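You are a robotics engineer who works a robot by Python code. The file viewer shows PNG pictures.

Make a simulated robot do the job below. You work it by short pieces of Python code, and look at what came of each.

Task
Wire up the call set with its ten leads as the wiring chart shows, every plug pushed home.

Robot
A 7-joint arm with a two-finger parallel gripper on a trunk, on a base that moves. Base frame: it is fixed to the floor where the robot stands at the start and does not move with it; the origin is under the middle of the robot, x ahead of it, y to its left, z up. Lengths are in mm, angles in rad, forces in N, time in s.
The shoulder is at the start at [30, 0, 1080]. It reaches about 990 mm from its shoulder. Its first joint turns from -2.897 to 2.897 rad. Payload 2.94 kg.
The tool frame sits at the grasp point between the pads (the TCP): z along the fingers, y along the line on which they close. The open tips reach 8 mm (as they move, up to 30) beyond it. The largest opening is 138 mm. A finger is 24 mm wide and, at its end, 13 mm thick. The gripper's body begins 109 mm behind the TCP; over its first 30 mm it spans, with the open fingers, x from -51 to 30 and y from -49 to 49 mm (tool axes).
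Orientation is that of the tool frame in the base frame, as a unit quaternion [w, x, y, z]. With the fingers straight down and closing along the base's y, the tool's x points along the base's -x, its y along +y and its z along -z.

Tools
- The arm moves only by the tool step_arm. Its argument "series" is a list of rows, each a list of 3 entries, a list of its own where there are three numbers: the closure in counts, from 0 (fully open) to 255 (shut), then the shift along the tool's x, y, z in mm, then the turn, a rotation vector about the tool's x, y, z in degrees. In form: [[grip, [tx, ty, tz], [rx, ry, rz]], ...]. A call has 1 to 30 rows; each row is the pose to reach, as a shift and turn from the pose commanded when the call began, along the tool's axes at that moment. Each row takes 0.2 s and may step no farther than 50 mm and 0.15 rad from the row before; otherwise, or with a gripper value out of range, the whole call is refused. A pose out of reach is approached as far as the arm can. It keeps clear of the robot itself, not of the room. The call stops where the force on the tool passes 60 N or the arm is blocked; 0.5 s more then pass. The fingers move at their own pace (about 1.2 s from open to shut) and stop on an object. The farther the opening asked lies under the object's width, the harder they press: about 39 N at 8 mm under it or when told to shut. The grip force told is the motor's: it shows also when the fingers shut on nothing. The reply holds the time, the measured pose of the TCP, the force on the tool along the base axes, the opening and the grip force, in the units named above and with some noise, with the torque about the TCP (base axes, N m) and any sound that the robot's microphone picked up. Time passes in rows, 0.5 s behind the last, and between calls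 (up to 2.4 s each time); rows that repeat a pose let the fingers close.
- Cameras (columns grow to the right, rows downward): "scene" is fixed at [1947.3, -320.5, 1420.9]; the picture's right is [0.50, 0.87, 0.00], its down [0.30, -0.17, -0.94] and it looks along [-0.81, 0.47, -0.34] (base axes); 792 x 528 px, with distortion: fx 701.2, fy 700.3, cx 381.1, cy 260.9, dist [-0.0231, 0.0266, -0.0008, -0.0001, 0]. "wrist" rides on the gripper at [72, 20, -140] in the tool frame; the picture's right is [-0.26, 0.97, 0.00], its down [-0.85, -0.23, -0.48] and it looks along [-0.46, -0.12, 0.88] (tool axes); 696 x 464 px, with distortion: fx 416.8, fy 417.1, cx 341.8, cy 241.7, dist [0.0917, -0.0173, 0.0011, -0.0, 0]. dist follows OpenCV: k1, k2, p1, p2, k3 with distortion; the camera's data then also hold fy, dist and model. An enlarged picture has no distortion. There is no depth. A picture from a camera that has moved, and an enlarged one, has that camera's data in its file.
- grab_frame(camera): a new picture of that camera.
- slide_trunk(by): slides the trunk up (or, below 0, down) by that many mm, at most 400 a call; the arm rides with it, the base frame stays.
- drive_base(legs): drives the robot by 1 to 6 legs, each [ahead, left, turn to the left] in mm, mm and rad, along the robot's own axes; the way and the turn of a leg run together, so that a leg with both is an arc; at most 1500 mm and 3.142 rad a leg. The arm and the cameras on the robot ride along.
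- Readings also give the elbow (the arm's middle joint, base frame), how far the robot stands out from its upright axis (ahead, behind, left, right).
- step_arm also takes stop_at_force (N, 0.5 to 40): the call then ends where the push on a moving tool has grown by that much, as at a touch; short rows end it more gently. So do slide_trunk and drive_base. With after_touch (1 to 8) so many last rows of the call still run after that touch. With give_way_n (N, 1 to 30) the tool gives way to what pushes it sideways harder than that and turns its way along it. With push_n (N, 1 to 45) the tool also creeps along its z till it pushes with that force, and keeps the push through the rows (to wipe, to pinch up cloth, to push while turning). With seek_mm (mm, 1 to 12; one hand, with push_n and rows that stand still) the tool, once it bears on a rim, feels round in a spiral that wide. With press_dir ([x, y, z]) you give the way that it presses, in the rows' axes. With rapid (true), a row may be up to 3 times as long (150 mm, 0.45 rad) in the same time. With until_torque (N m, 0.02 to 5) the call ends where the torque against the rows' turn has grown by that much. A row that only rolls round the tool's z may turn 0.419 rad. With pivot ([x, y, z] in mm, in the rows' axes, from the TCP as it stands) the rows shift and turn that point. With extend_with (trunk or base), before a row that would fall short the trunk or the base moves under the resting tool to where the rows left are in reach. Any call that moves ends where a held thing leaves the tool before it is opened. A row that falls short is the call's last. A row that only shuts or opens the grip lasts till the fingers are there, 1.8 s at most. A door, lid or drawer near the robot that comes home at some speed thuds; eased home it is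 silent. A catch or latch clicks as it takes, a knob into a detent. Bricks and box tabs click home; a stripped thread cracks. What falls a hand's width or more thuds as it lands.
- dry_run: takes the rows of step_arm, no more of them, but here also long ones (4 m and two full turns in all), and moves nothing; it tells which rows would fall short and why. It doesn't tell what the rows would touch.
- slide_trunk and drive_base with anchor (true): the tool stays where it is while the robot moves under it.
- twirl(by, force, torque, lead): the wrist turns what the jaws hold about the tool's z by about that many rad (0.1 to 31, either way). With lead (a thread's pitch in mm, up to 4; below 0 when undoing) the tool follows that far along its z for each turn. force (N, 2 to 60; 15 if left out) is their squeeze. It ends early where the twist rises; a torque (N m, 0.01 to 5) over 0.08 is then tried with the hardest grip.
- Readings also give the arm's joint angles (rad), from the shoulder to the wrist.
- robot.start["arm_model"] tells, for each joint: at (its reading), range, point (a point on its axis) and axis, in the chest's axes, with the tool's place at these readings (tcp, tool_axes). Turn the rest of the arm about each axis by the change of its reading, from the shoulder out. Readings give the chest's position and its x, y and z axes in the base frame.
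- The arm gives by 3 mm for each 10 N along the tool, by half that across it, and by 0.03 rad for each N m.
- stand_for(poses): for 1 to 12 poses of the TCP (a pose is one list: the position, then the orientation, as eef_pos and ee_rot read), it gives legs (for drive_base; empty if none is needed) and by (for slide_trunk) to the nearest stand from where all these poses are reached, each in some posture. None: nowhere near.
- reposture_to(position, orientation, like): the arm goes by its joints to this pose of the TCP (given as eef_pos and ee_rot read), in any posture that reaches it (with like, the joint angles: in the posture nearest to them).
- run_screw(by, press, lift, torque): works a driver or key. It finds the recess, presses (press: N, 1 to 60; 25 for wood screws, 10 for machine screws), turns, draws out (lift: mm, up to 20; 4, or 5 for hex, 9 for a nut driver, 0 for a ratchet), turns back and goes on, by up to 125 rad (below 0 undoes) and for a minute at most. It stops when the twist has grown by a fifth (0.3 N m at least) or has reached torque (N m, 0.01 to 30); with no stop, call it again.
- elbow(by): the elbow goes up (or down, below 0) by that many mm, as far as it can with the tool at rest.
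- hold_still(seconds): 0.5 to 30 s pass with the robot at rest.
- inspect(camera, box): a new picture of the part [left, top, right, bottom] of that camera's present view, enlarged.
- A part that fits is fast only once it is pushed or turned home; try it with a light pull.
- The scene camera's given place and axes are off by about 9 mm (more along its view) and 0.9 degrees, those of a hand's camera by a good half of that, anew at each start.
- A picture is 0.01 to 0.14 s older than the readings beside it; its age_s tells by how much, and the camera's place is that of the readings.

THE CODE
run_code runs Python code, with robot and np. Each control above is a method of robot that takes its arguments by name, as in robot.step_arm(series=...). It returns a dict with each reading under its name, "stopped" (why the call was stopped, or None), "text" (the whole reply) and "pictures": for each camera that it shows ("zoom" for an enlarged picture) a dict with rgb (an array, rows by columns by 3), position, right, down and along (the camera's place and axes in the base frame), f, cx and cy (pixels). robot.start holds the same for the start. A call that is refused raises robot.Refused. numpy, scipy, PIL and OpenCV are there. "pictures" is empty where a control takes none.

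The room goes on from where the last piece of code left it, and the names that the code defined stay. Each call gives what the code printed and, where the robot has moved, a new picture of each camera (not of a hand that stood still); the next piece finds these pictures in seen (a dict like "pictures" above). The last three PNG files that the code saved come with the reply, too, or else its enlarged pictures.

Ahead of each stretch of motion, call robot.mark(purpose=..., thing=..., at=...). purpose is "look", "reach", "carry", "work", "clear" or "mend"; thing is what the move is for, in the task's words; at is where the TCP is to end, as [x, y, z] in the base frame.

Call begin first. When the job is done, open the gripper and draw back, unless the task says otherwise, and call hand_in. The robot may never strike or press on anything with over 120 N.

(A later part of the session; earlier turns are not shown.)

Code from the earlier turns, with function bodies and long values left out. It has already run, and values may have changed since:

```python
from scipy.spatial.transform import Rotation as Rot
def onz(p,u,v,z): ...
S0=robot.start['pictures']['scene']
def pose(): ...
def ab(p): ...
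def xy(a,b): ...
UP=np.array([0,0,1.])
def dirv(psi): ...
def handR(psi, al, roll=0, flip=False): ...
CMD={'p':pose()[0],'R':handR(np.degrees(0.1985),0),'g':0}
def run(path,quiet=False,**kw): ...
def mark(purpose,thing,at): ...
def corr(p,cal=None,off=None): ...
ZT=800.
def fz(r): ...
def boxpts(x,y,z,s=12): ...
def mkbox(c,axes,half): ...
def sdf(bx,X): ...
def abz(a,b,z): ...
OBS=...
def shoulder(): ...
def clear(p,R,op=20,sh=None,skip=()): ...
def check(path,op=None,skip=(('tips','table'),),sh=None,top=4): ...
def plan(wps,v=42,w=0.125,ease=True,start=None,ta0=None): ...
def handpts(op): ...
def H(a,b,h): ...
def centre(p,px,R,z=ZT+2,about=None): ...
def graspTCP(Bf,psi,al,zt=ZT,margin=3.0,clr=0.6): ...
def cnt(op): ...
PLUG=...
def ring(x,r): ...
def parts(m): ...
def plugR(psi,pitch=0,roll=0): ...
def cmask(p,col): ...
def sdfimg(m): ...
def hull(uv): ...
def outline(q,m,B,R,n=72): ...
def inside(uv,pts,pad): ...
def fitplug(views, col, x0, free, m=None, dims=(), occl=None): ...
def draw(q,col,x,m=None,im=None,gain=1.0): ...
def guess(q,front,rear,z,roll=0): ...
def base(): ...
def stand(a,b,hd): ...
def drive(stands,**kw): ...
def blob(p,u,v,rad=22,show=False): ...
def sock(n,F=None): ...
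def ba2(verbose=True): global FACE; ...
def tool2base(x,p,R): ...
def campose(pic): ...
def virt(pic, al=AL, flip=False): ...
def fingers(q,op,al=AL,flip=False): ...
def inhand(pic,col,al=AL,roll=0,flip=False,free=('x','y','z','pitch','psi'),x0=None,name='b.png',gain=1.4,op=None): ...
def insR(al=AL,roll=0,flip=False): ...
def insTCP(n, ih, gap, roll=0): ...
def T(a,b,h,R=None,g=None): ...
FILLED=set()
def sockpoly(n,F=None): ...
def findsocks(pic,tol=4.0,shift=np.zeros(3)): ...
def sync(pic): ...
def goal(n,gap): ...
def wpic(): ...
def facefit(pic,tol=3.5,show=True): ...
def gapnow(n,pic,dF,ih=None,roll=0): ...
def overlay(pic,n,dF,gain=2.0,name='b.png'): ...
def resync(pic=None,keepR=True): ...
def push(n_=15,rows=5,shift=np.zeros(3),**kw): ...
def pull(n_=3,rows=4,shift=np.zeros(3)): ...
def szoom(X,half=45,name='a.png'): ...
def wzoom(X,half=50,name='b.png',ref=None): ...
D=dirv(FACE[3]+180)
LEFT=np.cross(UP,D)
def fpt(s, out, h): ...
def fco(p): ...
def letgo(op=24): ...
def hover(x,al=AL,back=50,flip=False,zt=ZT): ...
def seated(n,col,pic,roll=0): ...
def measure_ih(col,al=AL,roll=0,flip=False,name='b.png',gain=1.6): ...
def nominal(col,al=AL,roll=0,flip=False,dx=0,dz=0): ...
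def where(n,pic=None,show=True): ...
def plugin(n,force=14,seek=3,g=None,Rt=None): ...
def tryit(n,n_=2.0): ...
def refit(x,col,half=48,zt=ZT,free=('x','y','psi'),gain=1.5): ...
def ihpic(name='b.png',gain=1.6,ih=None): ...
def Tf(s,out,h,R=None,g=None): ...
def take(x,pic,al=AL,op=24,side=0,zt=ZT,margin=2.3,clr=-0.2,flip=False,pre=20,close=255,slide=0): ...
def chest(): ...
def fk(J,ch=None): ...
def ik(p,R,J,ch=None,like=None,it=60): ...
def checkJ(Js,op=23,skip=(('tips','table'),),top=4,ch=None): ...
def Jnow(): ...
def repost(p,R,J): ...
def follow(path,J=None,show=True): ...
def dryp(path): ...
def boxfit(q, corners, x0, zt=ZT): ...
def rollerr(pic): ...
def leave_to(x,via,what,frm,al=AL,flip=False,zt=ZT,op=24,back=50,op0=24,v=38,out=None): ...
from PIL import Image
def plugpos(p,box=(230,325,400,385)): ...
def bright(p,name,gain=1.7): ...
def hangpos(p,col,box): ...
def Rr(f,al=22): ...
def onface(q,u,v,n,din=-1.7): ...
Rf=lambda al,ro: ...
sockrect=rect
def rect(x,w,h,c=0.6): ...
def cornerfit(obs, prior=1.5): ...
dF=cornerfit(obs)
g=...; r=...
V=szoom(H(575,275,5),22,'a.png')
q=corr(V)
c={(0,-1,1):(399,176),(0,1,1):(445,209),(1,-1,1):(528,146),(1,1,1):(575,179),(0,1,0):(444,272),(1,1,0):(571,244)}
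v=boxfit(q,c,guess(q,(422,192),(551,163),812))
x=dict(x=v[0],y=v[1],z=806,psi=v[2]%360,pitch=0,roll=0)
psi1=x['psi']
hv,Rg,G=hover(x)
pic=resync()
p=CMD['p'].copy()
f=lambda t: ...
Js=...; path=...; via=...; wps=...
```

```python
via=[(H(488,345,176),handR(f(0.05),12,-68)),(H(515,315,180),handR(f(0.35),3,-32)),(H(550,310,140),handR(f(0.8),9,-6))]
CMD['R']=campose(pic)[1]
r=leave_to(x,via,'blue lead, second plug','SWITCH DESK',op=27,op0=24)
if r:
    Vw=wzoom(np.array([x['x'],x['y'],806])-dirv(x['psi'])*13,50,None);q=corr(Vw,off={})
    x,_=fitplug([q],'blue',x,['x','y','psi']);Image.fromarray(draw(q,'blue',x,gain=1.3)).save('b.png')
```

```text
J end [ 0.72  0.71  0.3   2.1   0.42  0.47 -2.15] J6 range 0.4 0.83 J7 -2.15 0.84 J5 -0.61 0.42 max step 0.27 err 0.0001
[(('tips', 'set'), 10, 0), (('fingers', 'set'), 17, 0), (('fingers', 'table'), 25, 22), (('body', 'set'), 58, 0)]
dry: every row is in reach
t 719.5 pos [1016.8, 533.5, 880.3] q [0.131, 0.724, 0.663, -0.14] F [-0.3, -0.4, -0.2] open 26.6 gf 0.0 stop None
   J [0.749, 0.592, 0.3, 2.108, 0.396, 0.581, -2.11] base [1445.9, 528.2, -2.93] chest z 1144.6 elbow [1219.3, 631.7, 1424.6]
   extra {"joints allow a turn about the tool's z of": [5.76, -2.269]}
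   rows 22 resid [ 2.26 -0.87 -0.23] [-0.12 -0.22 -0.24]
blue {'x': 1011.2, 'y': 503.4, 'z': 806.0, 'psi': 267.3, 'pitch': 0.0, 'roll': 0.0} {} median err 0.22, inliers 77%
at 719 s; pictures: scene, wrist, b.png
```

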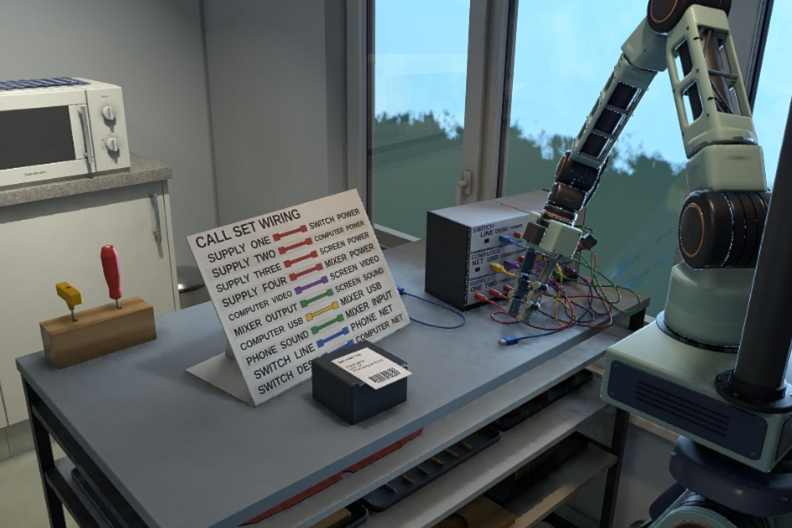

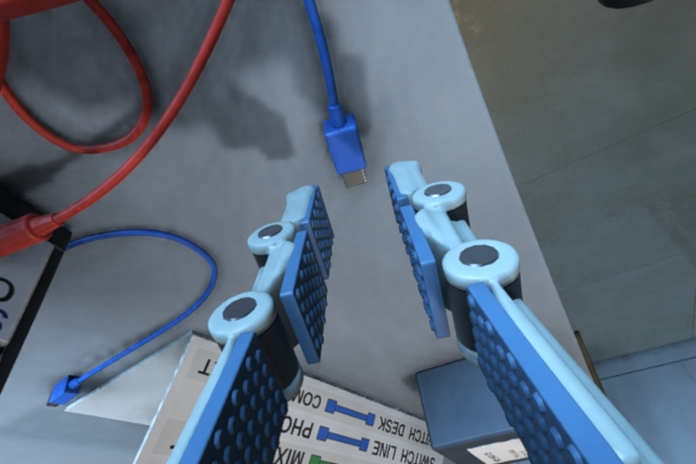

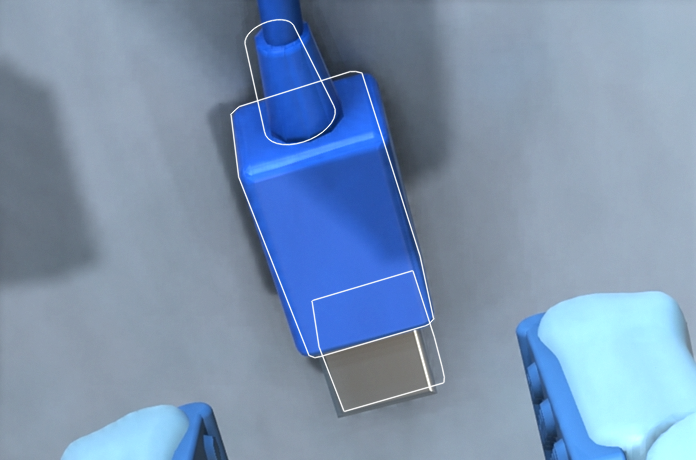

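```python
c={(1,-1,1):(239,178),(1,1,1):(386,137),(0,-1,1):(299,360),(0,1,1):(432,324),(1,-1,0):(231,107),(1,1,0):(373,69)}
v=boxfit(q,c,x)
x=dict(x=v[0],y=v[1],z=806,psi=v[2]%360,pitch=0,roll=0)
x2,m2=fitplug([q],'blue',x,['x','y','psi'],dims=('w',))
Image.fromarray(draw(q,'blue',x,gain=1.3)).save('a.png')
assert abs(v[4]-14)<1.2 and abs(v[5]-12)<1.2
CMD['R']=campose(Vw)[1]
r=take(x,Vw,op=27,margin=2.6); IH=nominal('blue',dx=1.1)
ihpic('b.png')
```

```text
x,y,psi,L,width,height [1010.63  503.97  264.5    24.5    14.93   12.  ] rms 0.8
blue {'x': 1010.6, 'y': 503.6, 'z': 806.0, 'psi': 264.7, 'pitch': 0.0, 'roll': 0.0} {'w': 15.0} median err 0.06, inliers 100%
down [ 2.99 -0.5  -0.35] [0.6, 0.9, -0.1] 26.6
gripped: opening 15.7 force [-0.16, -0.05, 0.15]
at 722 s; pictures: scene, wrist, a.png, b.png
```

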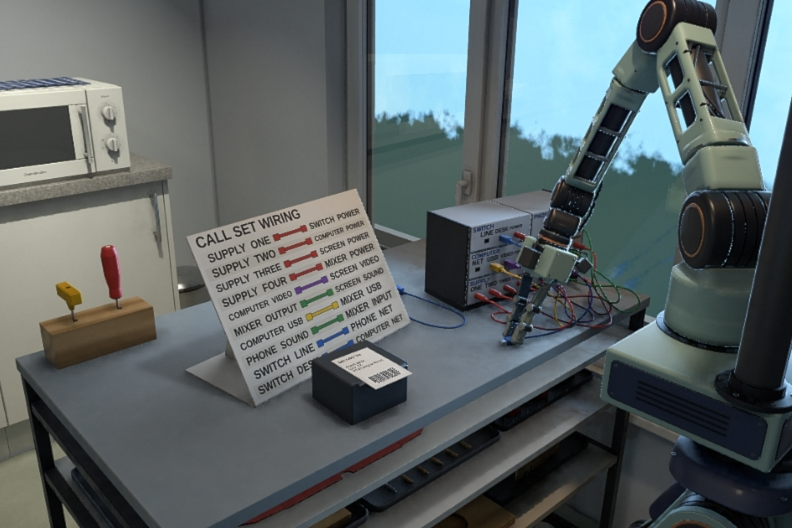

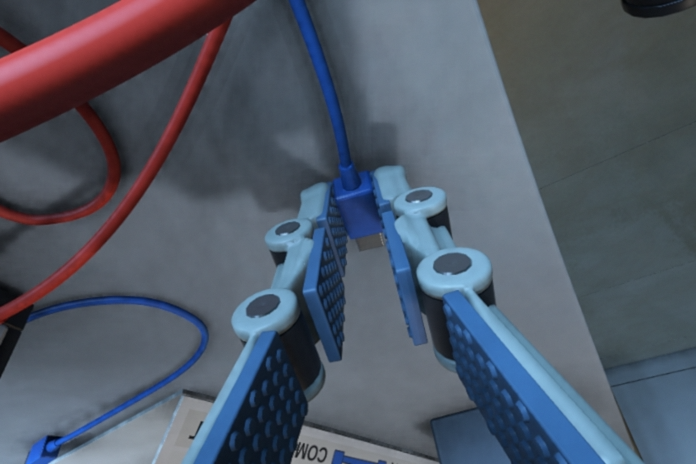

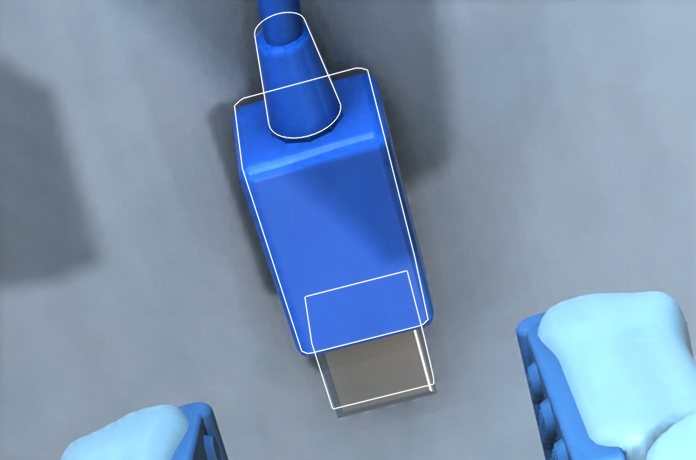

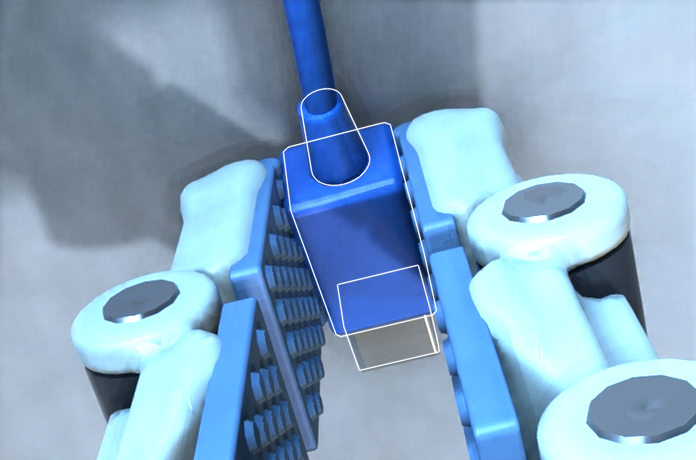

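```python
PLUG['blue']['w']=15
IH=nominal('blue',dx=0.9)
psi0=x['psi']%360
P=insTCP('CNET',IH,30);print(ab(P),P[2]-ZT)
pic=resync();CMD['R']=campose(pic)[1];p0=CMD['p'].copy()
wps=[(p0+UP*35-UP*0+dirv(psi0)*4,Rr(0.02)),T(545,305,125,Rr(0.3,16)),T(505,330,145,Rr(0.8,17)),(P,insR())]
path=plan(wps,v=30);Js=follow(path+[(insTCP('CNET',IH,0),insR(),255)]);print(Js[:,5])
if dryp(path) and Js[:,5].min()>0.12:
    mark('carry','blue lead, second plug to COMPUTER NET',P)
    r=run(path);g,pic=where('CNET');print(rollerr(pic));ihpic('b.png')
```

```text
[477.91 360.24] 122.09369425261582
J end [ 0.15  0.53 -0.17  2.01  0.54  0.27 -0.64] J6 range 0.22 0.53 J7 -2.13 -0.64 J5 0.4 0.56 max step 0.17 err 0.0001
[(('tips', 'set'), 3, 15), (('fingers', 'set'), 11, 15), (('fingers', 'table'), 31, 0), (('body', 'set'), 48, 15)]
[0.47 0.51 0.53 0.53 0.52 0.51 0.5  0.48 0.46 0.44 0.42 0.38 0.31 0.24 0.22 0.27]
dry: every row is in reach
t 725.2 pos [910.1, 551.9, 924.1] q [0.0, 0.981, 0.032, -0.19] F [-0.3, 0.6, -0.2] open 16.2 gf 38.6 stop None
   J [0.161, 0.468, -0.152, 2.112, 0.539, 0.213, -0.646] base [1445.9, 528.2, -2.93] chest z 1145.1 elbow [1228.3, 519.3, 1451.9]
   extra {"joints allow a turn about the tool's z of": [4.189, -4.014]}
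   rows 15 resid [ 0.9  -0.31  2.01] [ 0.7  -0.05 -0.31]
too few sockets ['LINE']
gap,left,up [30.15  0.03 -0.47]
[ 0.54  0.05 -0.24]
at 725 s; pictures: scene, wrist, b.png
```

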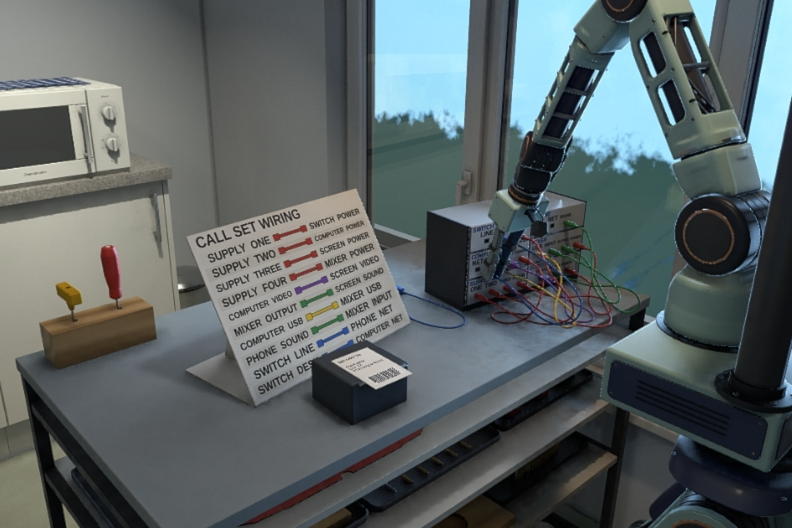

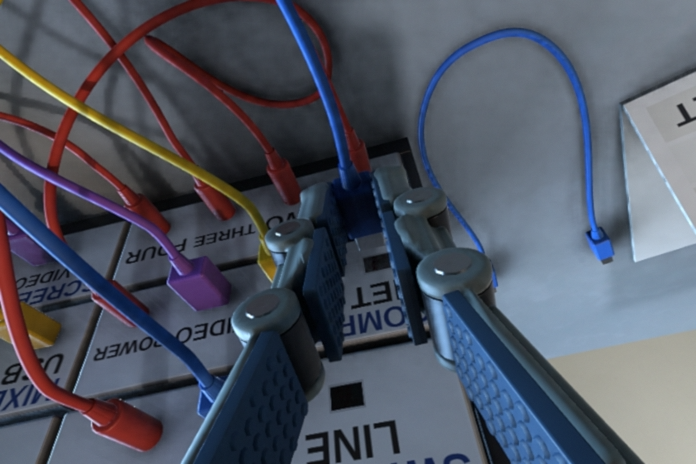

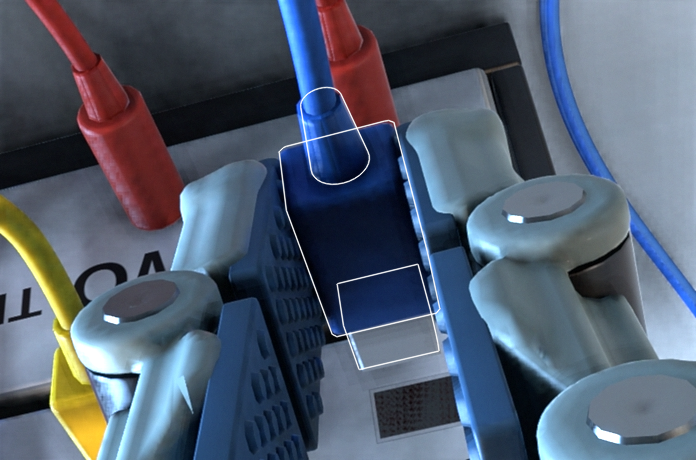

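```python
Vz=robot.inspect(camera='wrist',box=[280,130,430,280])['pictures']['zoom'];qz=corr(Vz,off={})
Vc=robot.inspect(camera='wrist',box=[290,357,410,437])['pictures']['zoom'];qc=corr(Vc,off={});bright(Vc,'a.png',1.3)
ZA=robot.inspect(camera='wrist',box=[545,205,665,285])['pictures']['zoom'];bright(ZA,'b.png',1.3)
```

```text
at 725 s; pictures: a.png, b.png
```

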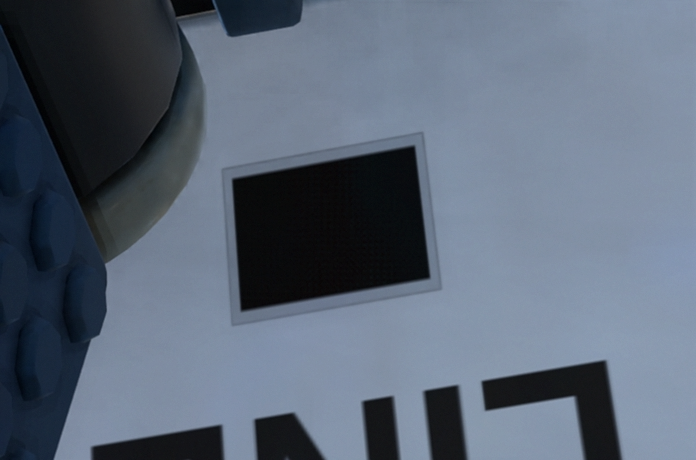

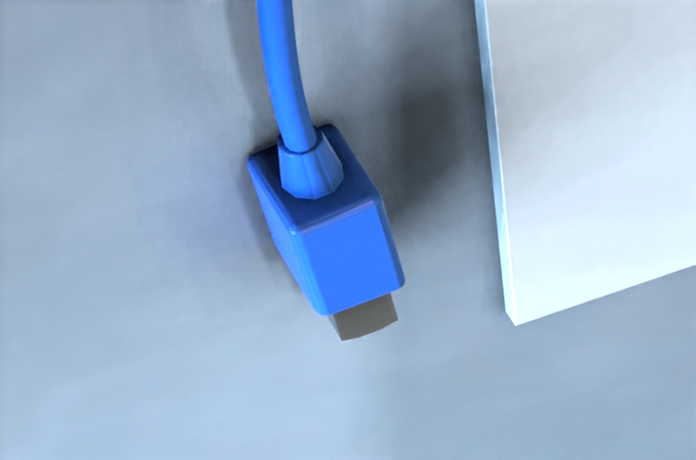

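```python
obs=[(qc,'LINE',-1,-1,(232,179)),(qc,'LINE',1,-1,(415,146)),(qc,'LINE',1,1,(430,279)),(qc,'LINE',-1,1,(240,311)),(qz,'CNET',-1,-1,(372,393)),(qz,'CNET',-1,1,(380,439))]
dF=cornerfit(obs);where.last=dF;g=gapnow('CNET',pic,dF);print(g)
assert abs(g[1])<4 and abs(g[2])<4
CMD['R']=campose(pic)[1];CMD['p']=campose(pic)[0]
r,g=plugin('CNET',g=g,force=15,Rt=insR(22))
if 'snap' in r['text'] or g[0]<2.5:
    r,g=tryit('CNET')
```

```text
in,left,up,w,h [-0.98 -1.24 -1.18 12.98  8.99] rms mm 0.05
[29.23  0.2   1.58]
t 729.7 F [4.9, 1.4, 1.8] ['heard: snap', 'stopped in row 5: it sank and bears again, or is held from two sides; the commanded pose is now the measured one']
too few sockets []
gap,left,up [1.9  1.66 3.27]
pull: F [-2.9, -0.4, 1.0] [-2.76, -0.04, 0.39] None
too few sockets []
gap,left,up [1.45 1.09 1.85]
at 731 s; pictures: scene, wrist
```

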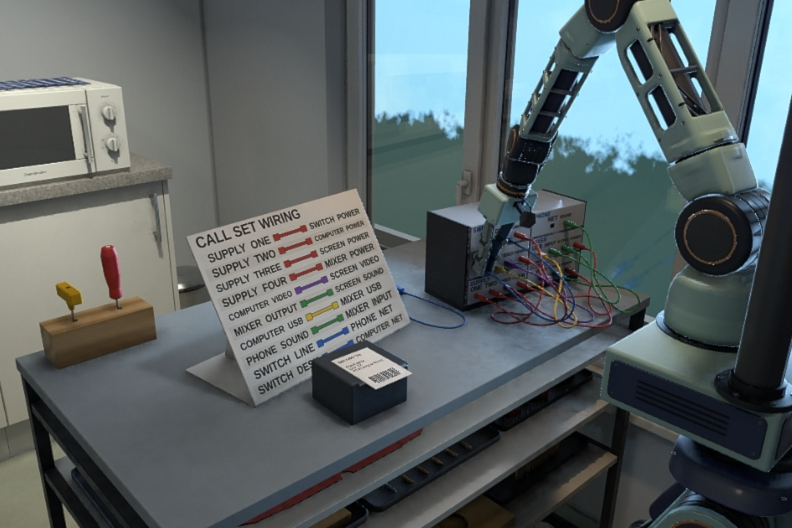

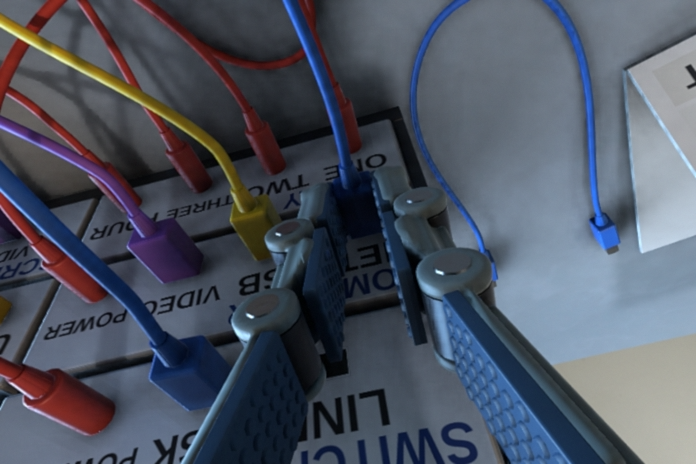

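```python
FILLED.add('CNET')
c=xy(231.3,311);xA=dict(x=c[0],y=c[1],z=807.5,psi=190,pitch=0,roll=90)
def graspA(xA,PH,al,ro,op=24):
    Bf=np.array([xA['x'],xA['y'],0]);cen=Bf-dirv(xA['psi'])*15;Bv=cen+dirv(PH)*15
    G=graspTCP(Bv,PH,al,ZT,2.3,-0.2);ax=np.array([G[0],G[1],807.5]);M=Rot.from_rotvec(dirv(PH)*np.radians(ro)).as_matrix()
    G=ax+M@(G-ax)+UP*(op/2+12)*abs(np.sin(np.radians(ro)));return G,handR(PH,al,ro)
for al in (10,16,22,30):
  for PH,ro in ((182,0),(176,0),(170,0),(182,-5),(176,-4),(184,-8)):
    G,R=graspA(xA,PH,al,ro)
    print(al,PH,ro,end=' ');check([(G+R[:,2]*0+UP*30+LEFT*3,R,cnt(24)),(G,R,cnt(24))],top=3,skip=(('tips','table'),('fingers','table')))
```

```text
10 182 0 2 rows, reach 677 [(('body', 'set'), -3, 1), (('fingers', 'set'), 4, 1), (('neck', 'set'), 11, 1)]
10 176 0 2 rows, reach 678 [(('body', 'set'), 0, 1), (('fingers', 'set'), 8, 1), (('neck', 'set'), 15, 1)]
10 170 0 2 rows, reach 679 [(('body', 'set'), 3, 1), (('fingers', 'set'), 10, 1), (('neck', 'set'), 18, 1)]
10 182 -5 2 rows, reach 679 [(('body', 'set'), 9, 1), (('fingers', 'set'), 13, 1), (('neck', 'set'), 28, 1)]
10 176 -4 2 rows, reach 682 [(('body', 'set'), 10, 1), (('fingers', 'set'), 14, 1), (('tips', 'set'), 29, 1)]
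10 184 -8 2 rows, reach 679 [(('body', 'set'), 14, 1), (('fingers', 'set'), 17, 1), (('body', 'chart'), 26, 1)]
16 182 0 2 rows, reach 648 [(('body', 'set'), -3, 1), (('fingers', 'set'), 4, 1), (('neck', 'set'), 11, 1)]
16 176 0 2 rows, reach 649 [(('body', 'set'), 0, 1), (('fingers', 'set'), 7, 1), (('neck', 'set'), 16, 1)]
16 170 0 2 rows, reach 651 [(('body', 'set'), 3, 1), (('fingers', 'set'), 10, 1), (('neck', 'set'), 20, 1)]
16 182 -5 2 rows, reach 649 [(('body', 'set'), 9, 1), (('fingers', 'set'), 13, 1), (('tips', 'set'), 27, 1)]
16 176 -4 2 rows, reach 652 [(('body', 'set'), 10, 1), (('fingers', 'set'), 14, 1), (('body', 'chart'), 26, 1)]
16 184 -8 2 rows, reach 649 [(('body', 'set'), 13, 1), (('fingers', 'set'), 16, 1), (('body', 'chart'), 25, 1)]
22 182 0 2 rows, reach 619 [(('body', 'set'), -3, 1), (('fingers', 'set'), 4, 1), (('neck', 'set'), 11, 1)]
22 176 0 2 rows, reach 621 [(('body', 'set'), 0, 1), (('fingers', 'set'), 8, 1), (('neck', 'set'), 18, 1)]
22 170 0 2 rows, reach 623 [(('body', 'set'), 3, 1), (('fingers', 'set'), 10, 1), (('neck', 'set'), 22, 1)]
22 182 -5 2 rows, reach 621 [(('body', 'set'), 9, 1), (('fingers', 'set'), 13, 1), (('tips', 'set'), 26, 1)]
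22 176 -4 2 rows, reach 624 [(('body', 'set'), 10, 1), (('fingers', 'set'), 14, 1), (('body', 'chart'), 24, 1)]
22 184 -8 2 rows, reach 621 [(('body', 'set'), 12, 1), (('fingers', 'set'), 16, 1), (('body', 'chart'), 25, 1)]
30 182 0 2 rows, reach 584 [(('body', 'set'), -3, 1), (('fingers', 'set'), 4, 1), (('neck', 'set'), 12, 1)]
30 176 0 2 rows, reach 586 [(('body', 'set'), 2, 1), (('fingers', 'set'), 9, 1), (('neck', 'set'), 19, 1)]
30 170 0 2 rows, reach 590 [(('body', 'set'), 7, 1), (('fingers', 'set'), 13, 1), (('body', 'chart'), 19, 1)]
30 182 -5 2 rows, reach 586 [(('body', 'set'), 8, 1), (('fingers', 'set'), 12, 1), (('tips', 'set'), 25, 1)]
30 176 -4 2 rows, reach 590 [(('body', 'set'), 12, 1), (('fingers', 'set'), 15, 1), (('body', 'chart'), 20, 1)]
30 184 -8 2 rows, reach 586 [(('body', 'set'), 11, 1), (('fingers', 'set'), 15, 1), (('body', 'chart'), 25, 1)]
at 731 s; pictures: none, as the robot has not moved
```

```python
PH=179;RO=-6.5
G,R=graspA(xA,PH,22,RO);hv=G+UP*42+LEFT*9
pic=resync();p=CMD['p'].copy();CMD['R']=campose(pic)[1];print(ab(p),ab(G))
wps=[(p+UP*25-D*9,),T(457,325,150,handR(184,21,-1)),T(425,284,150,handR(183,21,-3)),T(330,280,125,handR(180,22,-5)),(hv,R,cnt(24))]
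path=plan(wps,v=34,start=(p,CMD['R'],cnt(24)));Js=follow(path+[(G,R,cnt(24))]);check(path,top=6);print(Js[:,5])
if dryp(path+[(G,R,cnt(24))]) and Js[:,5].min()>0.15:
    best=min(min(d for d,n,o in clear(pp,RR,23,None,())[0] if o in('set','chart')) for pp,RR,gg in path[2:]);print(best)
    if best>12:
        mark('clear','plug in COMPUTER NET',wps[0][0]);run([(p,CMD['R'],cnt(24))],quiet=True)
        mark('reach','last blue lead, first plug',G);r=run(path)
        Vw=wzoom(np.array([xA['x'],xA['y'],807])-dirv(190)*13,55,None);bright(Vw,'b.png',1.4)
```

```text
[449.35 364.46] [254.92 305.91]
J end [-0.19  1.13 -0.45  1.19  0.4   0.54 -0.04] J6 range 0.33 0.6 J7 -0.57 -0.03 J5 0.35 0.48 max step 0.14 err 0.0001
[(('tips', 'set'), 7, 0), (('body', 'set'), 14, 12), (('fingers', 'set'), 14, 0), (('body', 'chart'), 20, 11)]
12 rows, reach 622 [(('tips', 'set'), 7, 0), (('fingers', 'set'), 14, 0), (('body', 'chart'), 20, 11), (('body', 'set'), 23, 11), (('fingers', 'chart'), 28, 11), (('neck', 'chart'), 41, 11)]
[0.37 0.39 0.33 0.34 0.37 0.41 0.44 0.48 0.52 0.56 0.59 0.6  0.54]
dry: every row is in reach
8.617934167792393
at 731 s; pictures: scene, wrist
```

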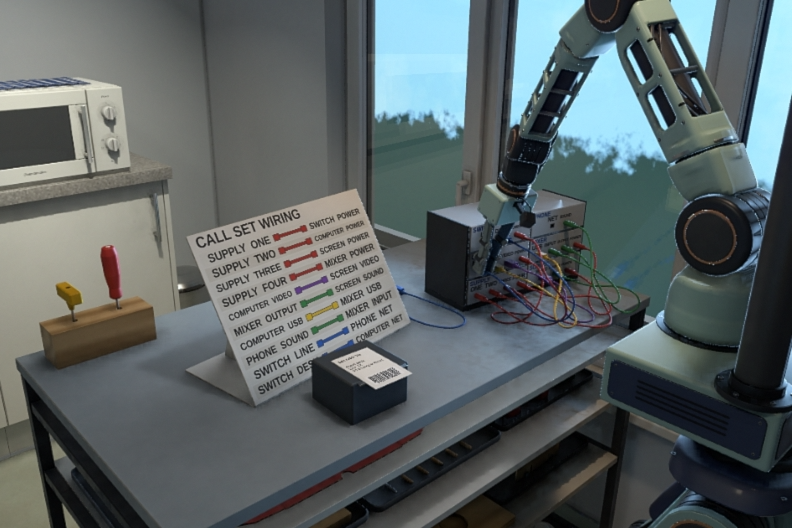

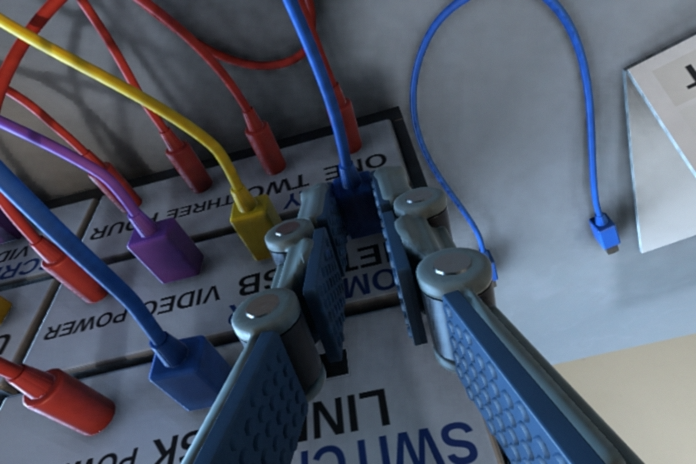

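```python
wps=[(p+UP*25-D*10,),T(463,322,150,handR(184,21,-1)),T(432,282,150,handR(183,21,-3)),T(330,280,125,handR(180,22,-5)),(hv+LEFT*-2,R,cnt(24))]
path=plan(wps,v=34,start=(p,CMD['R'],cnt(24)));Js=follow(path+[(G,R,cnt(24))])
best=[round(min(d for d,n,o in clear(pp,RR,23,None,())[0] if o in('set','chart'))) for pp,RR,gg in path];print(best)
if dryp(path+[(G,R,cnt(24))]) and Js[:,5].min()>0.15 and min(best[2:])>=12:
    mark('clear','plug in COMPUTER NET',wps[0][0]);run([(p,CMD['R'],cnt(24))],quiet=True)
    mark('reach','last blue lead, first plug',G);r=run(path)
    Vw=wzoom(np.array([xA['x'],xA['y'],807])-dirv(190)*13,55,None);bright(Vw,'b.png',1.4)
```

```text
J end [-0.19  1.13 -0.45  1.19  0.4   0.54 -0.04] J6 range 0.32 0.6 J7 -0.57 -0.03 J5 0.35 0.48 max step 0.15 err 0.0001
[(('tips', 'set'), 7, 0), (('body', 'set'), 14, 12), (('fingers', 'set'), 15, 0), (('body', 'chart'), 22, 12)]
[7, 18, 23, 15, 17, 25, 29, 30, 28, 25, 22, 21]
dry: every row is in reach
t 734.3 pos [703.4, 446.9, 875.1] q [-0.056, 0.981, 0.003, -0.184] F [0.4, -0.2, 0.7] open 22.8 gf 0.0 stop None
   J [-0.204, 1.061, -0.452, 1.196, 0.342, 0.611, -0.007] base [1445.9, 528.2, -2.93] chest z 1145.1 elbow [1108.0, 404.3, 1297.9]
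   extra {"joints allow a turn about the tool's z of": [3.316, -3.665]}
   rows 12 resid [ 1.44 -0.72 -1.02] [-0.14 -0.7   0.07]
at 734 s; pictures: scene, wrist, b.png
```

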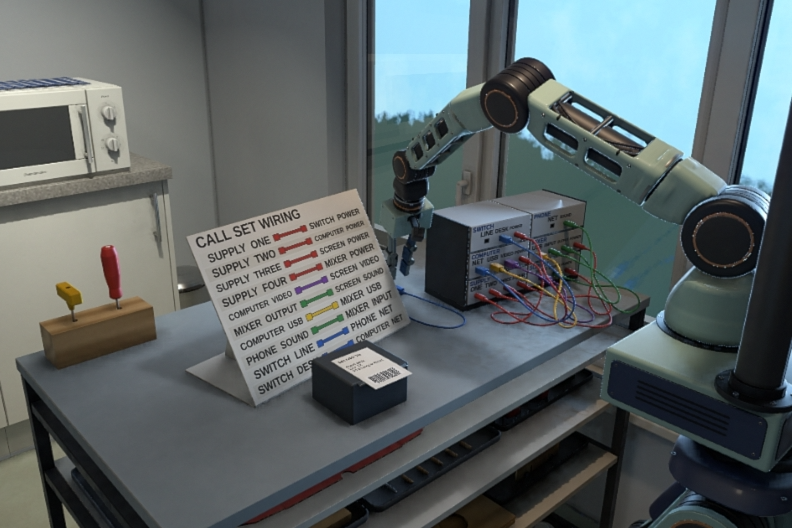

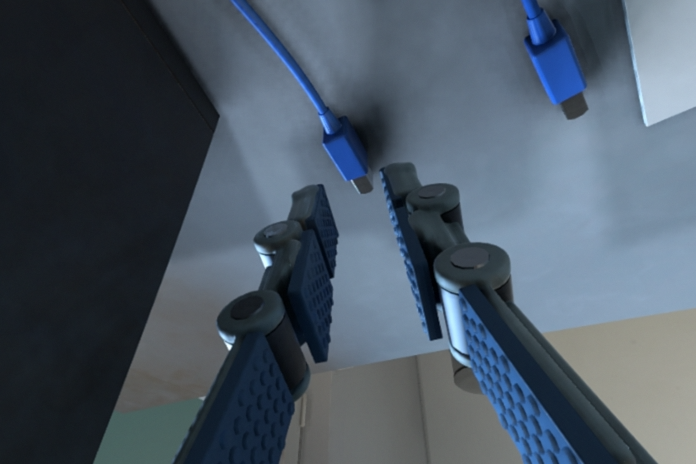

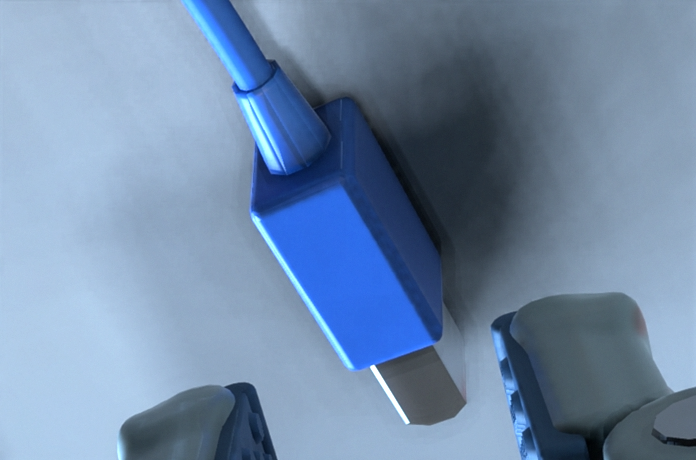

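```python
q=corr(Vw,off={})
c={(1,-1,1):(250,214),(1,1,1):(348,178),(0,-1,1):(350,375),(0,1,1):(444,338),(1,1,0):(351,94),(0,1,0):(441,255)}
v=boxfit(q,c,xA);print(ab(v[:2]))
xA=dict(x=v[0],y=v[1],z=807.5,psi=v[2]%360,pitch=0,roll=90)
pic=wpic();print('set rear corner',ab(onz(corr(pic,off={}),221,115,800)))
bx=OBS['set'];print('model',ab(bx[0]+bx[1].T@(bx[2]*[-1,-1,-1])))
G,R=graspA(xA,PH,22,RO);check([(G+UP*20+LEFT*2,R,cnt(24)),(G,R,cnt(24))],skip=())
```

```text
x,y,psi,L,width,height [677.37 454.83 191.36  24.46  11.67  14.87] rms 1.2
[231.33 310.94]
set rear corner [280.13 356.89]
model [285.06 350.96]
2 rows, reach 624 [(('tips', 'table'), 0, 1), (('body', 'set'), 14, 1), (('fingers', 'set'), 17, 1), (('body', 'chart'), 22, 1)]
at 734 s; pictures: none, as the robot has not moved
```

```python
CMD['R']=campose(pic)[1];pp=campose(pic)[0];pp[2]=(pp[2]+pose()[0][2])/2;CMD['p']=pp
g_=cnt(24)
path=plan([(G+UP*19+LEFT*1.5,R,g_),(G+UP*3,R,g_)],v=20)+[(G+UP*0.7,R,g_),(G,R,g_)]
r=run(path,quiet=True);print('down',np.array(r['eef_pos'])-G,r['wrist_force'],r['opening'])
if fz(r)<7 and not r['stopped']:
    r=run([(G,R,255)],quiet=True);print('gripped',r['opening'],r.get('mean force'))
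    IH=nominal('blue',roll=90,dx=1.2,dz=-2.7);ihpic('b.png')
```

```text
down [ 0.34 -0.4   0.38] [0.2, -0.4, 0.4] 22.8
gripped 12.9 [-0.03, 0.16, -0.08]
at 737 s; pictures: scene, wrist, b.png
```

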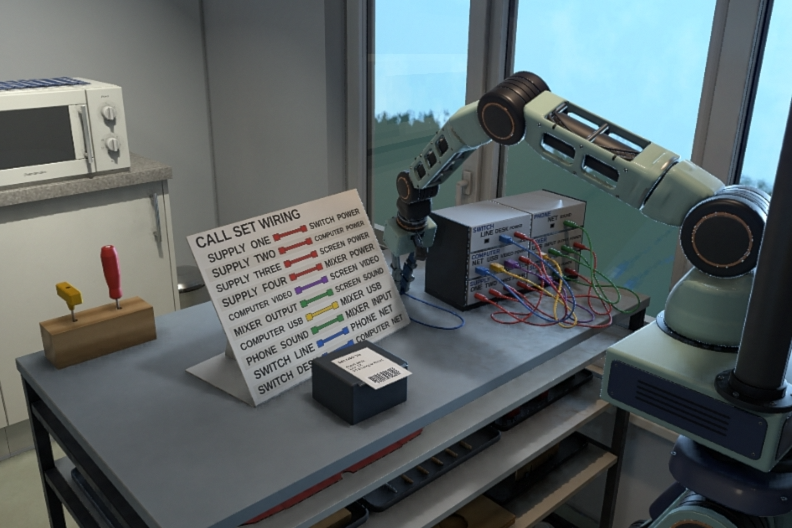

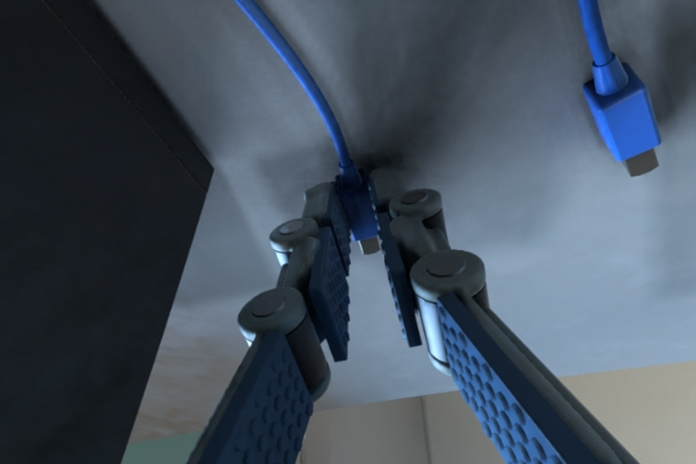

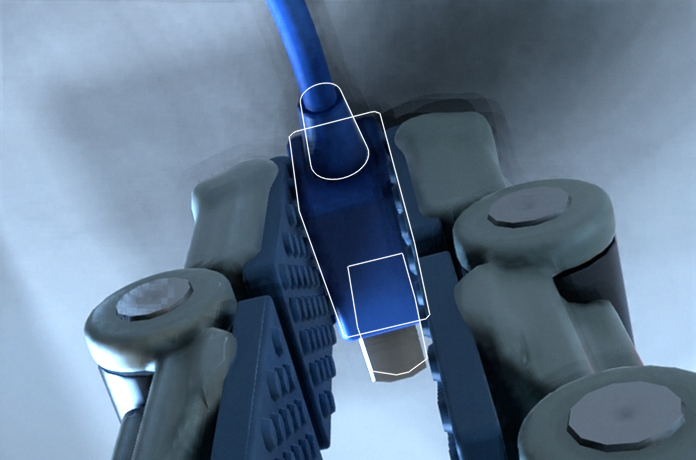

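```python
IH=nominal('blue',roll=90,dx=1.9,dz=-2.7)
p0=CMD['p'].copy();print(ab(p0))
wps=[(p0+UP*30+LEFT*4,),T(255,290,130,handR(181,24,-4)),T(254,284,260,handR(183.9,32,0)),T(250,276,380,Rf(43,0)),T(252,264,478,Rf(49,0)),T(295,266,522,Rf(48,0)),T(360,268,528,Rf(43,0))]
path=plan(wps,v=28,ta0=5);Js=follow(path);check(path);print(len(path))
P=insTCP('LINE',IH,30,roll=-90)
if dryp(path) and Js[:,5].min()>0.15:
    mark('carry','last blue lead, first plug to SWITCH LINE',P);r=run(path)
    last=[]
    for i in range(30):
        p=robot.grab_frame(camera='scene')['pictures']['scene'];last.append(hangpos(p,'blue',(385,275,474,325)))
        if len(last)>=4 and None not in last[-4:] and np.ptp(np.array(last[-4:]),axis=0).max()<=1: break
    print(last);u,v_=last[-1] or (430,295)
    V=robot.inspect(camera='scene',box=[u-27,v_-24,u+27,v_+12])['pictures']['zoom'];bright(V,'a.png',1.8);ihpic('b.png')
```

```text
[254.96 306.21]
J end [-0.47  0.14 -0.59  1.47  0.05  0.81  0.04] J6 range 0.54 0.81 J7 -0.17 0.04 J5 0.05 0.36 max step 0.06 err 0.0001
[(('body', 'set'), 14, 0), (('fingers', 'set'), 17, 0), (('body', 'chart'), 22, 0), (('fingers', 'table'), 26, 0)]
26 rows, reach 624 [(('body', 'set'), 14, 0), (('fingers', 'set'), 17, 0), (('body', 'chart'), 22, 0), (('fingers', 'table'), 27, 0)]
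26
dry: every row is in reach
t 742.4 pos [813.4, 437.8, 1328.2] q [0.013, 0.929, 0.033, -0.369] F [0.2, -0.1, 0.9] open 12.9 gf 38.4 stop None
   J [-0.504, 0.131, -0.618, 1.485, 0.049, 0.792, 0.038] base [1445.9, 528.2, -2.93] chest z 1144.8 elbow [1348.2, 487.7, 1499.5]
   extra {"joints allow a turn about the tool's z of": [3.491, -3.142]}
   rows 26 resid [ 1.39 -0.56  0.2 ] [-0.01  0.33  0.16]
[(412, 297), (416, 297), (420, 297), (423, 297), (425, 298), (427, 298), (428, 297), (429, 297), (429, 297), (429, 297)]
at 747 s; pictures: scene, wrist, a.png, b.png
```

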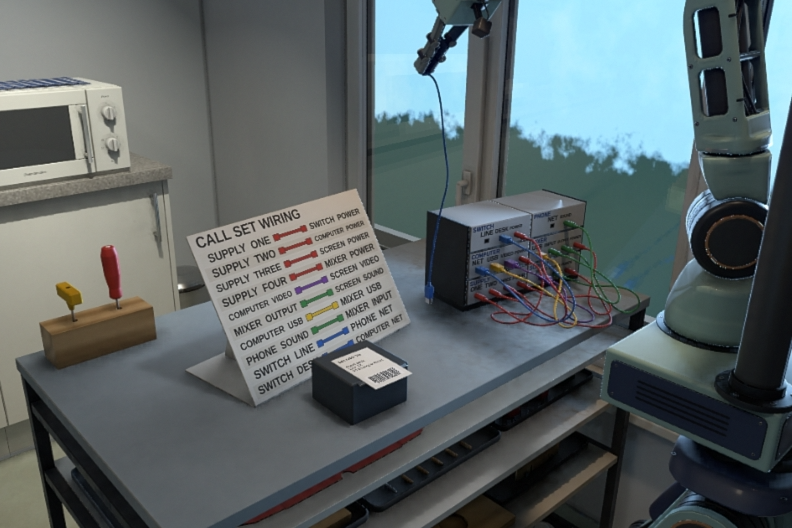

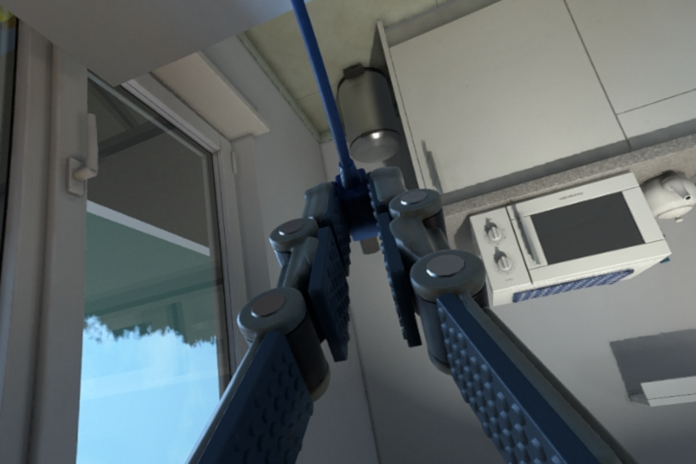

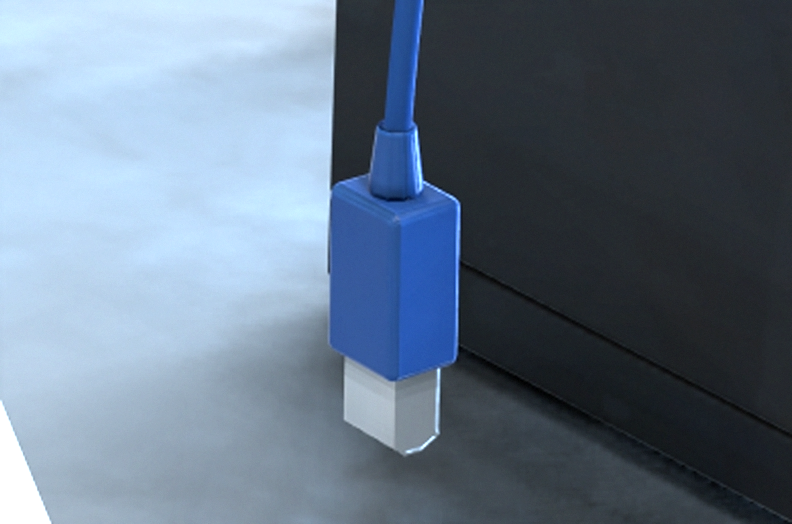

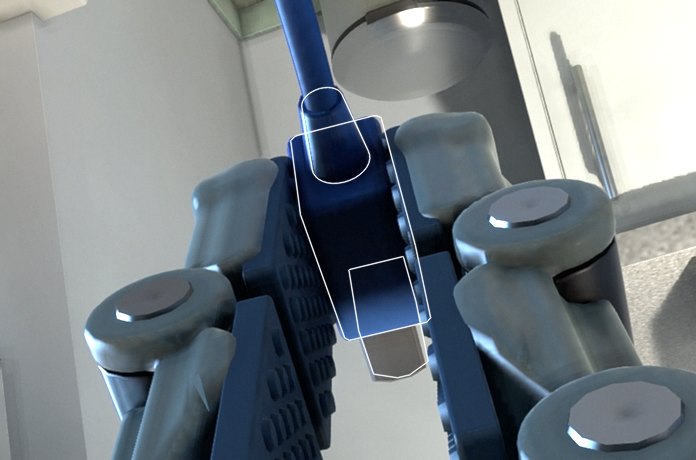

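```python
IH=nominal('blue',roll=90,dx=2.1,dz=-2.5)
pic=resync();CMD['R']=campose(pic)[1]
P=insTCP('LINE',IH,30,roll=-90);print(ab(P),P[2]-ZT)
wps=[T(430,222,530,Rf(37,0)),T(472,138,515,Rf(30,0)),T(481,150,490,Rf(26,0)),T(484,213,460,Rf(24,0)),T(488,303,395,Rf(22,0)),T(495,358,305,Rf(22,-28)),T(492,368,215,Rf(22,-68)),(P,insR(22,-90))]
for v_ in (30,31,32,33,34,35,36):
    path=plan(wps,v=v_,w=0.14,ta0=5)
    if len(path)<=30: break
Js=follow(path+[(insTCP('LINE',IH,0,roll=-90),insR(22,-90),255)]);check(path);print(v_,len(path))
if dryp(path) and Js[:,5].min()>0.2:
    r=run(path);pic=wpic();print(rollerr(pic))
    Vz=robot.inspect(camera='wrist',box=[280,170,445,335])['pictures']['zoom'];qz=corr(Vz,off={})
    im=np.clip(Vz['rgb'].astype(float)*1.4,0,255).astype(np.uint8).copy();print(sockrect(im,qz,'LINE',D*-0.1+LEFT*-1.07+UP*0.87,13,9).round());Image.fromarray(im).save('a.png')
    ihpic('b.png')
```

```text
[478.28 353.92] 156.05453094060158
J end [-0.83  1.29 -0.7   1.74 -1.02  1.04  1.1 ] J6 range 0.69 1.14 J7 -0.06 1.16 J5 -1.07 0.04 max step 0.2 err 0.0001
[(('tips', 'set'), 4, 30), (('fingers', 'set'), 12, 30), (('fore', 'parcel'), 56, 29), (('body', 'set'), 93, 30)]
30 rows, reach 567 [(('tips', 'set'), 34, 29), (('fingers', 'set'), 42, 29), (('arm', 'parcel'), 53, 29), (('neck', 'parcel'), 96, 29)]
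30 30
dry: every row is in reach
t 752.8 pos [913.3, 543.0, 958.5] q [-0.688, 0.691, 0.159, -0.155] F [-0.3, -0.7, 0.0] open 12.9 gf 39.1 stop None
   J [-0.911, 1.274, -0.723, 1.843, -0.979, 1.011, 1.127] base [1445.9, 528.2, -2.93] chest z 1144.8 elbow [1241.2, 214.9, 1228.8]
   extra {"joints allow a turn about the tool's z of": [2.967, -4.189]}
   rows 30 resid [ 2.48 -3.1   2.45] [-0.16 -0.37 -0.25]
[-0.24 -0.3  -0.15]
[[379. 296.]
 [429. 284.]
 [417. 226.]
 [368. 238.]]
at 753 s; pictures: scene, wrist, a.png, b.png
```

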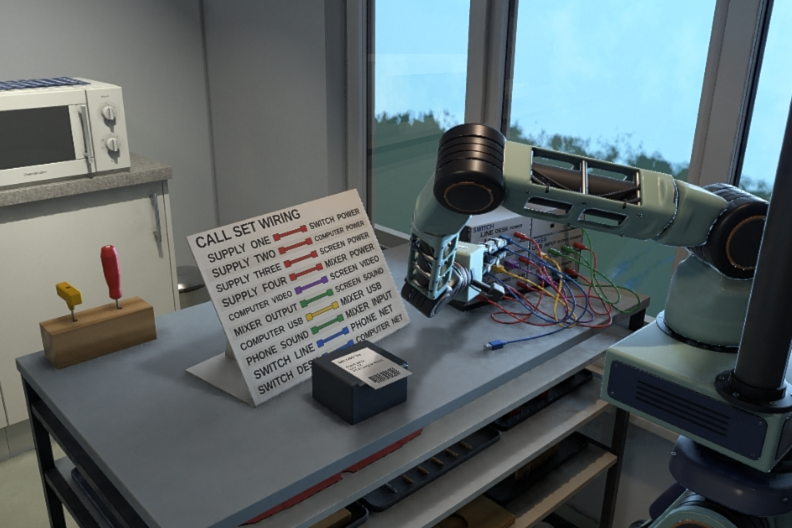

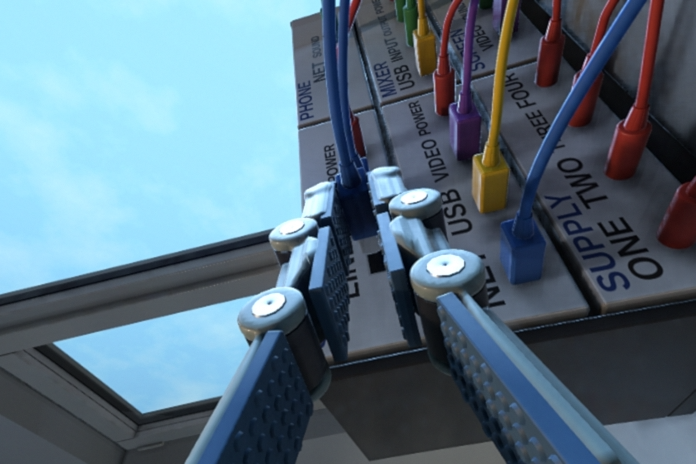

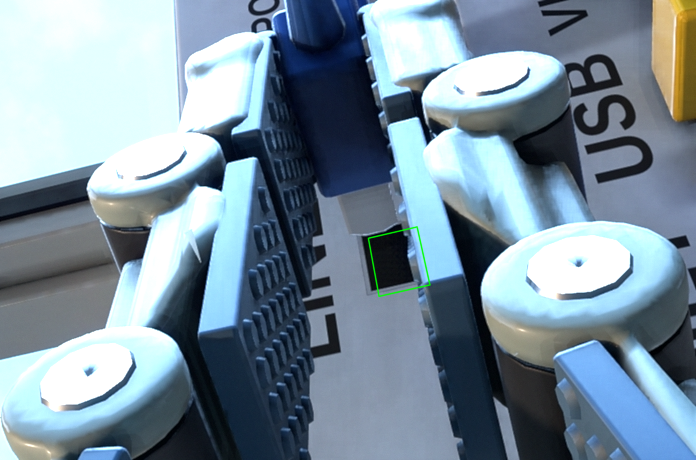

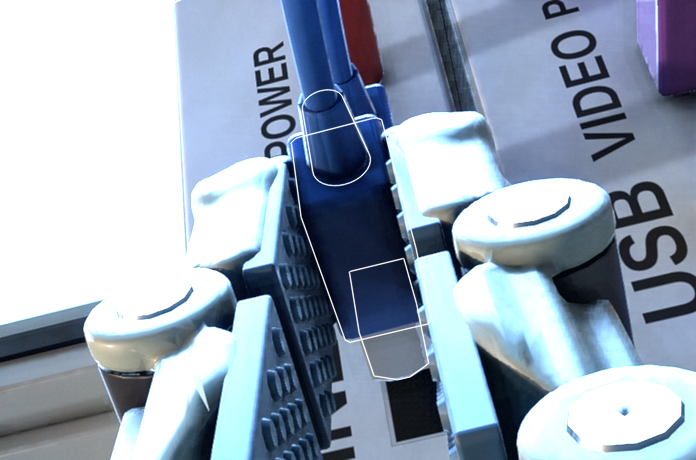

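```python
dF=onface(qz,371,291,'LINE',-0.6)-LEFT*6.5-UP*4.5;print(dF@D,dF@LEFT,dF[2])
where.last=dF;g=gapnow('LINE',pic,dF);print(g)
assert abs(g[1])<7 and abs(g[2])<4
CMD['R']=campose(pic)[1];CMD['p']=campose(pic)[0]
r,g=plugin('LINE',g=g,force=15,Rt=insR(22,-90))
if 'snap' in r['text'] or g[0]<2.5:
    r,g=tryit('LINE')
X=onz(corr(S0),496,345,806);print(ab(X));V=szoom(X,22,'a.png')
```

```text
-0.5999999999999491 -2.0723127794360803 1.969023020971008
[32.12  4.3   0.16]
t 758.1 F [3.7, -0.8, 1.3] ['heard: snap', 'stopped in row 5: it sank and bears again, or is held from two sides; the commanded pose is now the measured one']
too few sockets []
gap,left,up [ 0.88  1.2  -0.93]
pull: F [-3.6, 0.3, 2.2] [-2.14, -0.14, 1.5] None
too few sockets []
gap,left,up [ 0.02  0.69 -0.67]
[565.33 265.39]
at 759 s; pictures: scene, wrist, a.png
```

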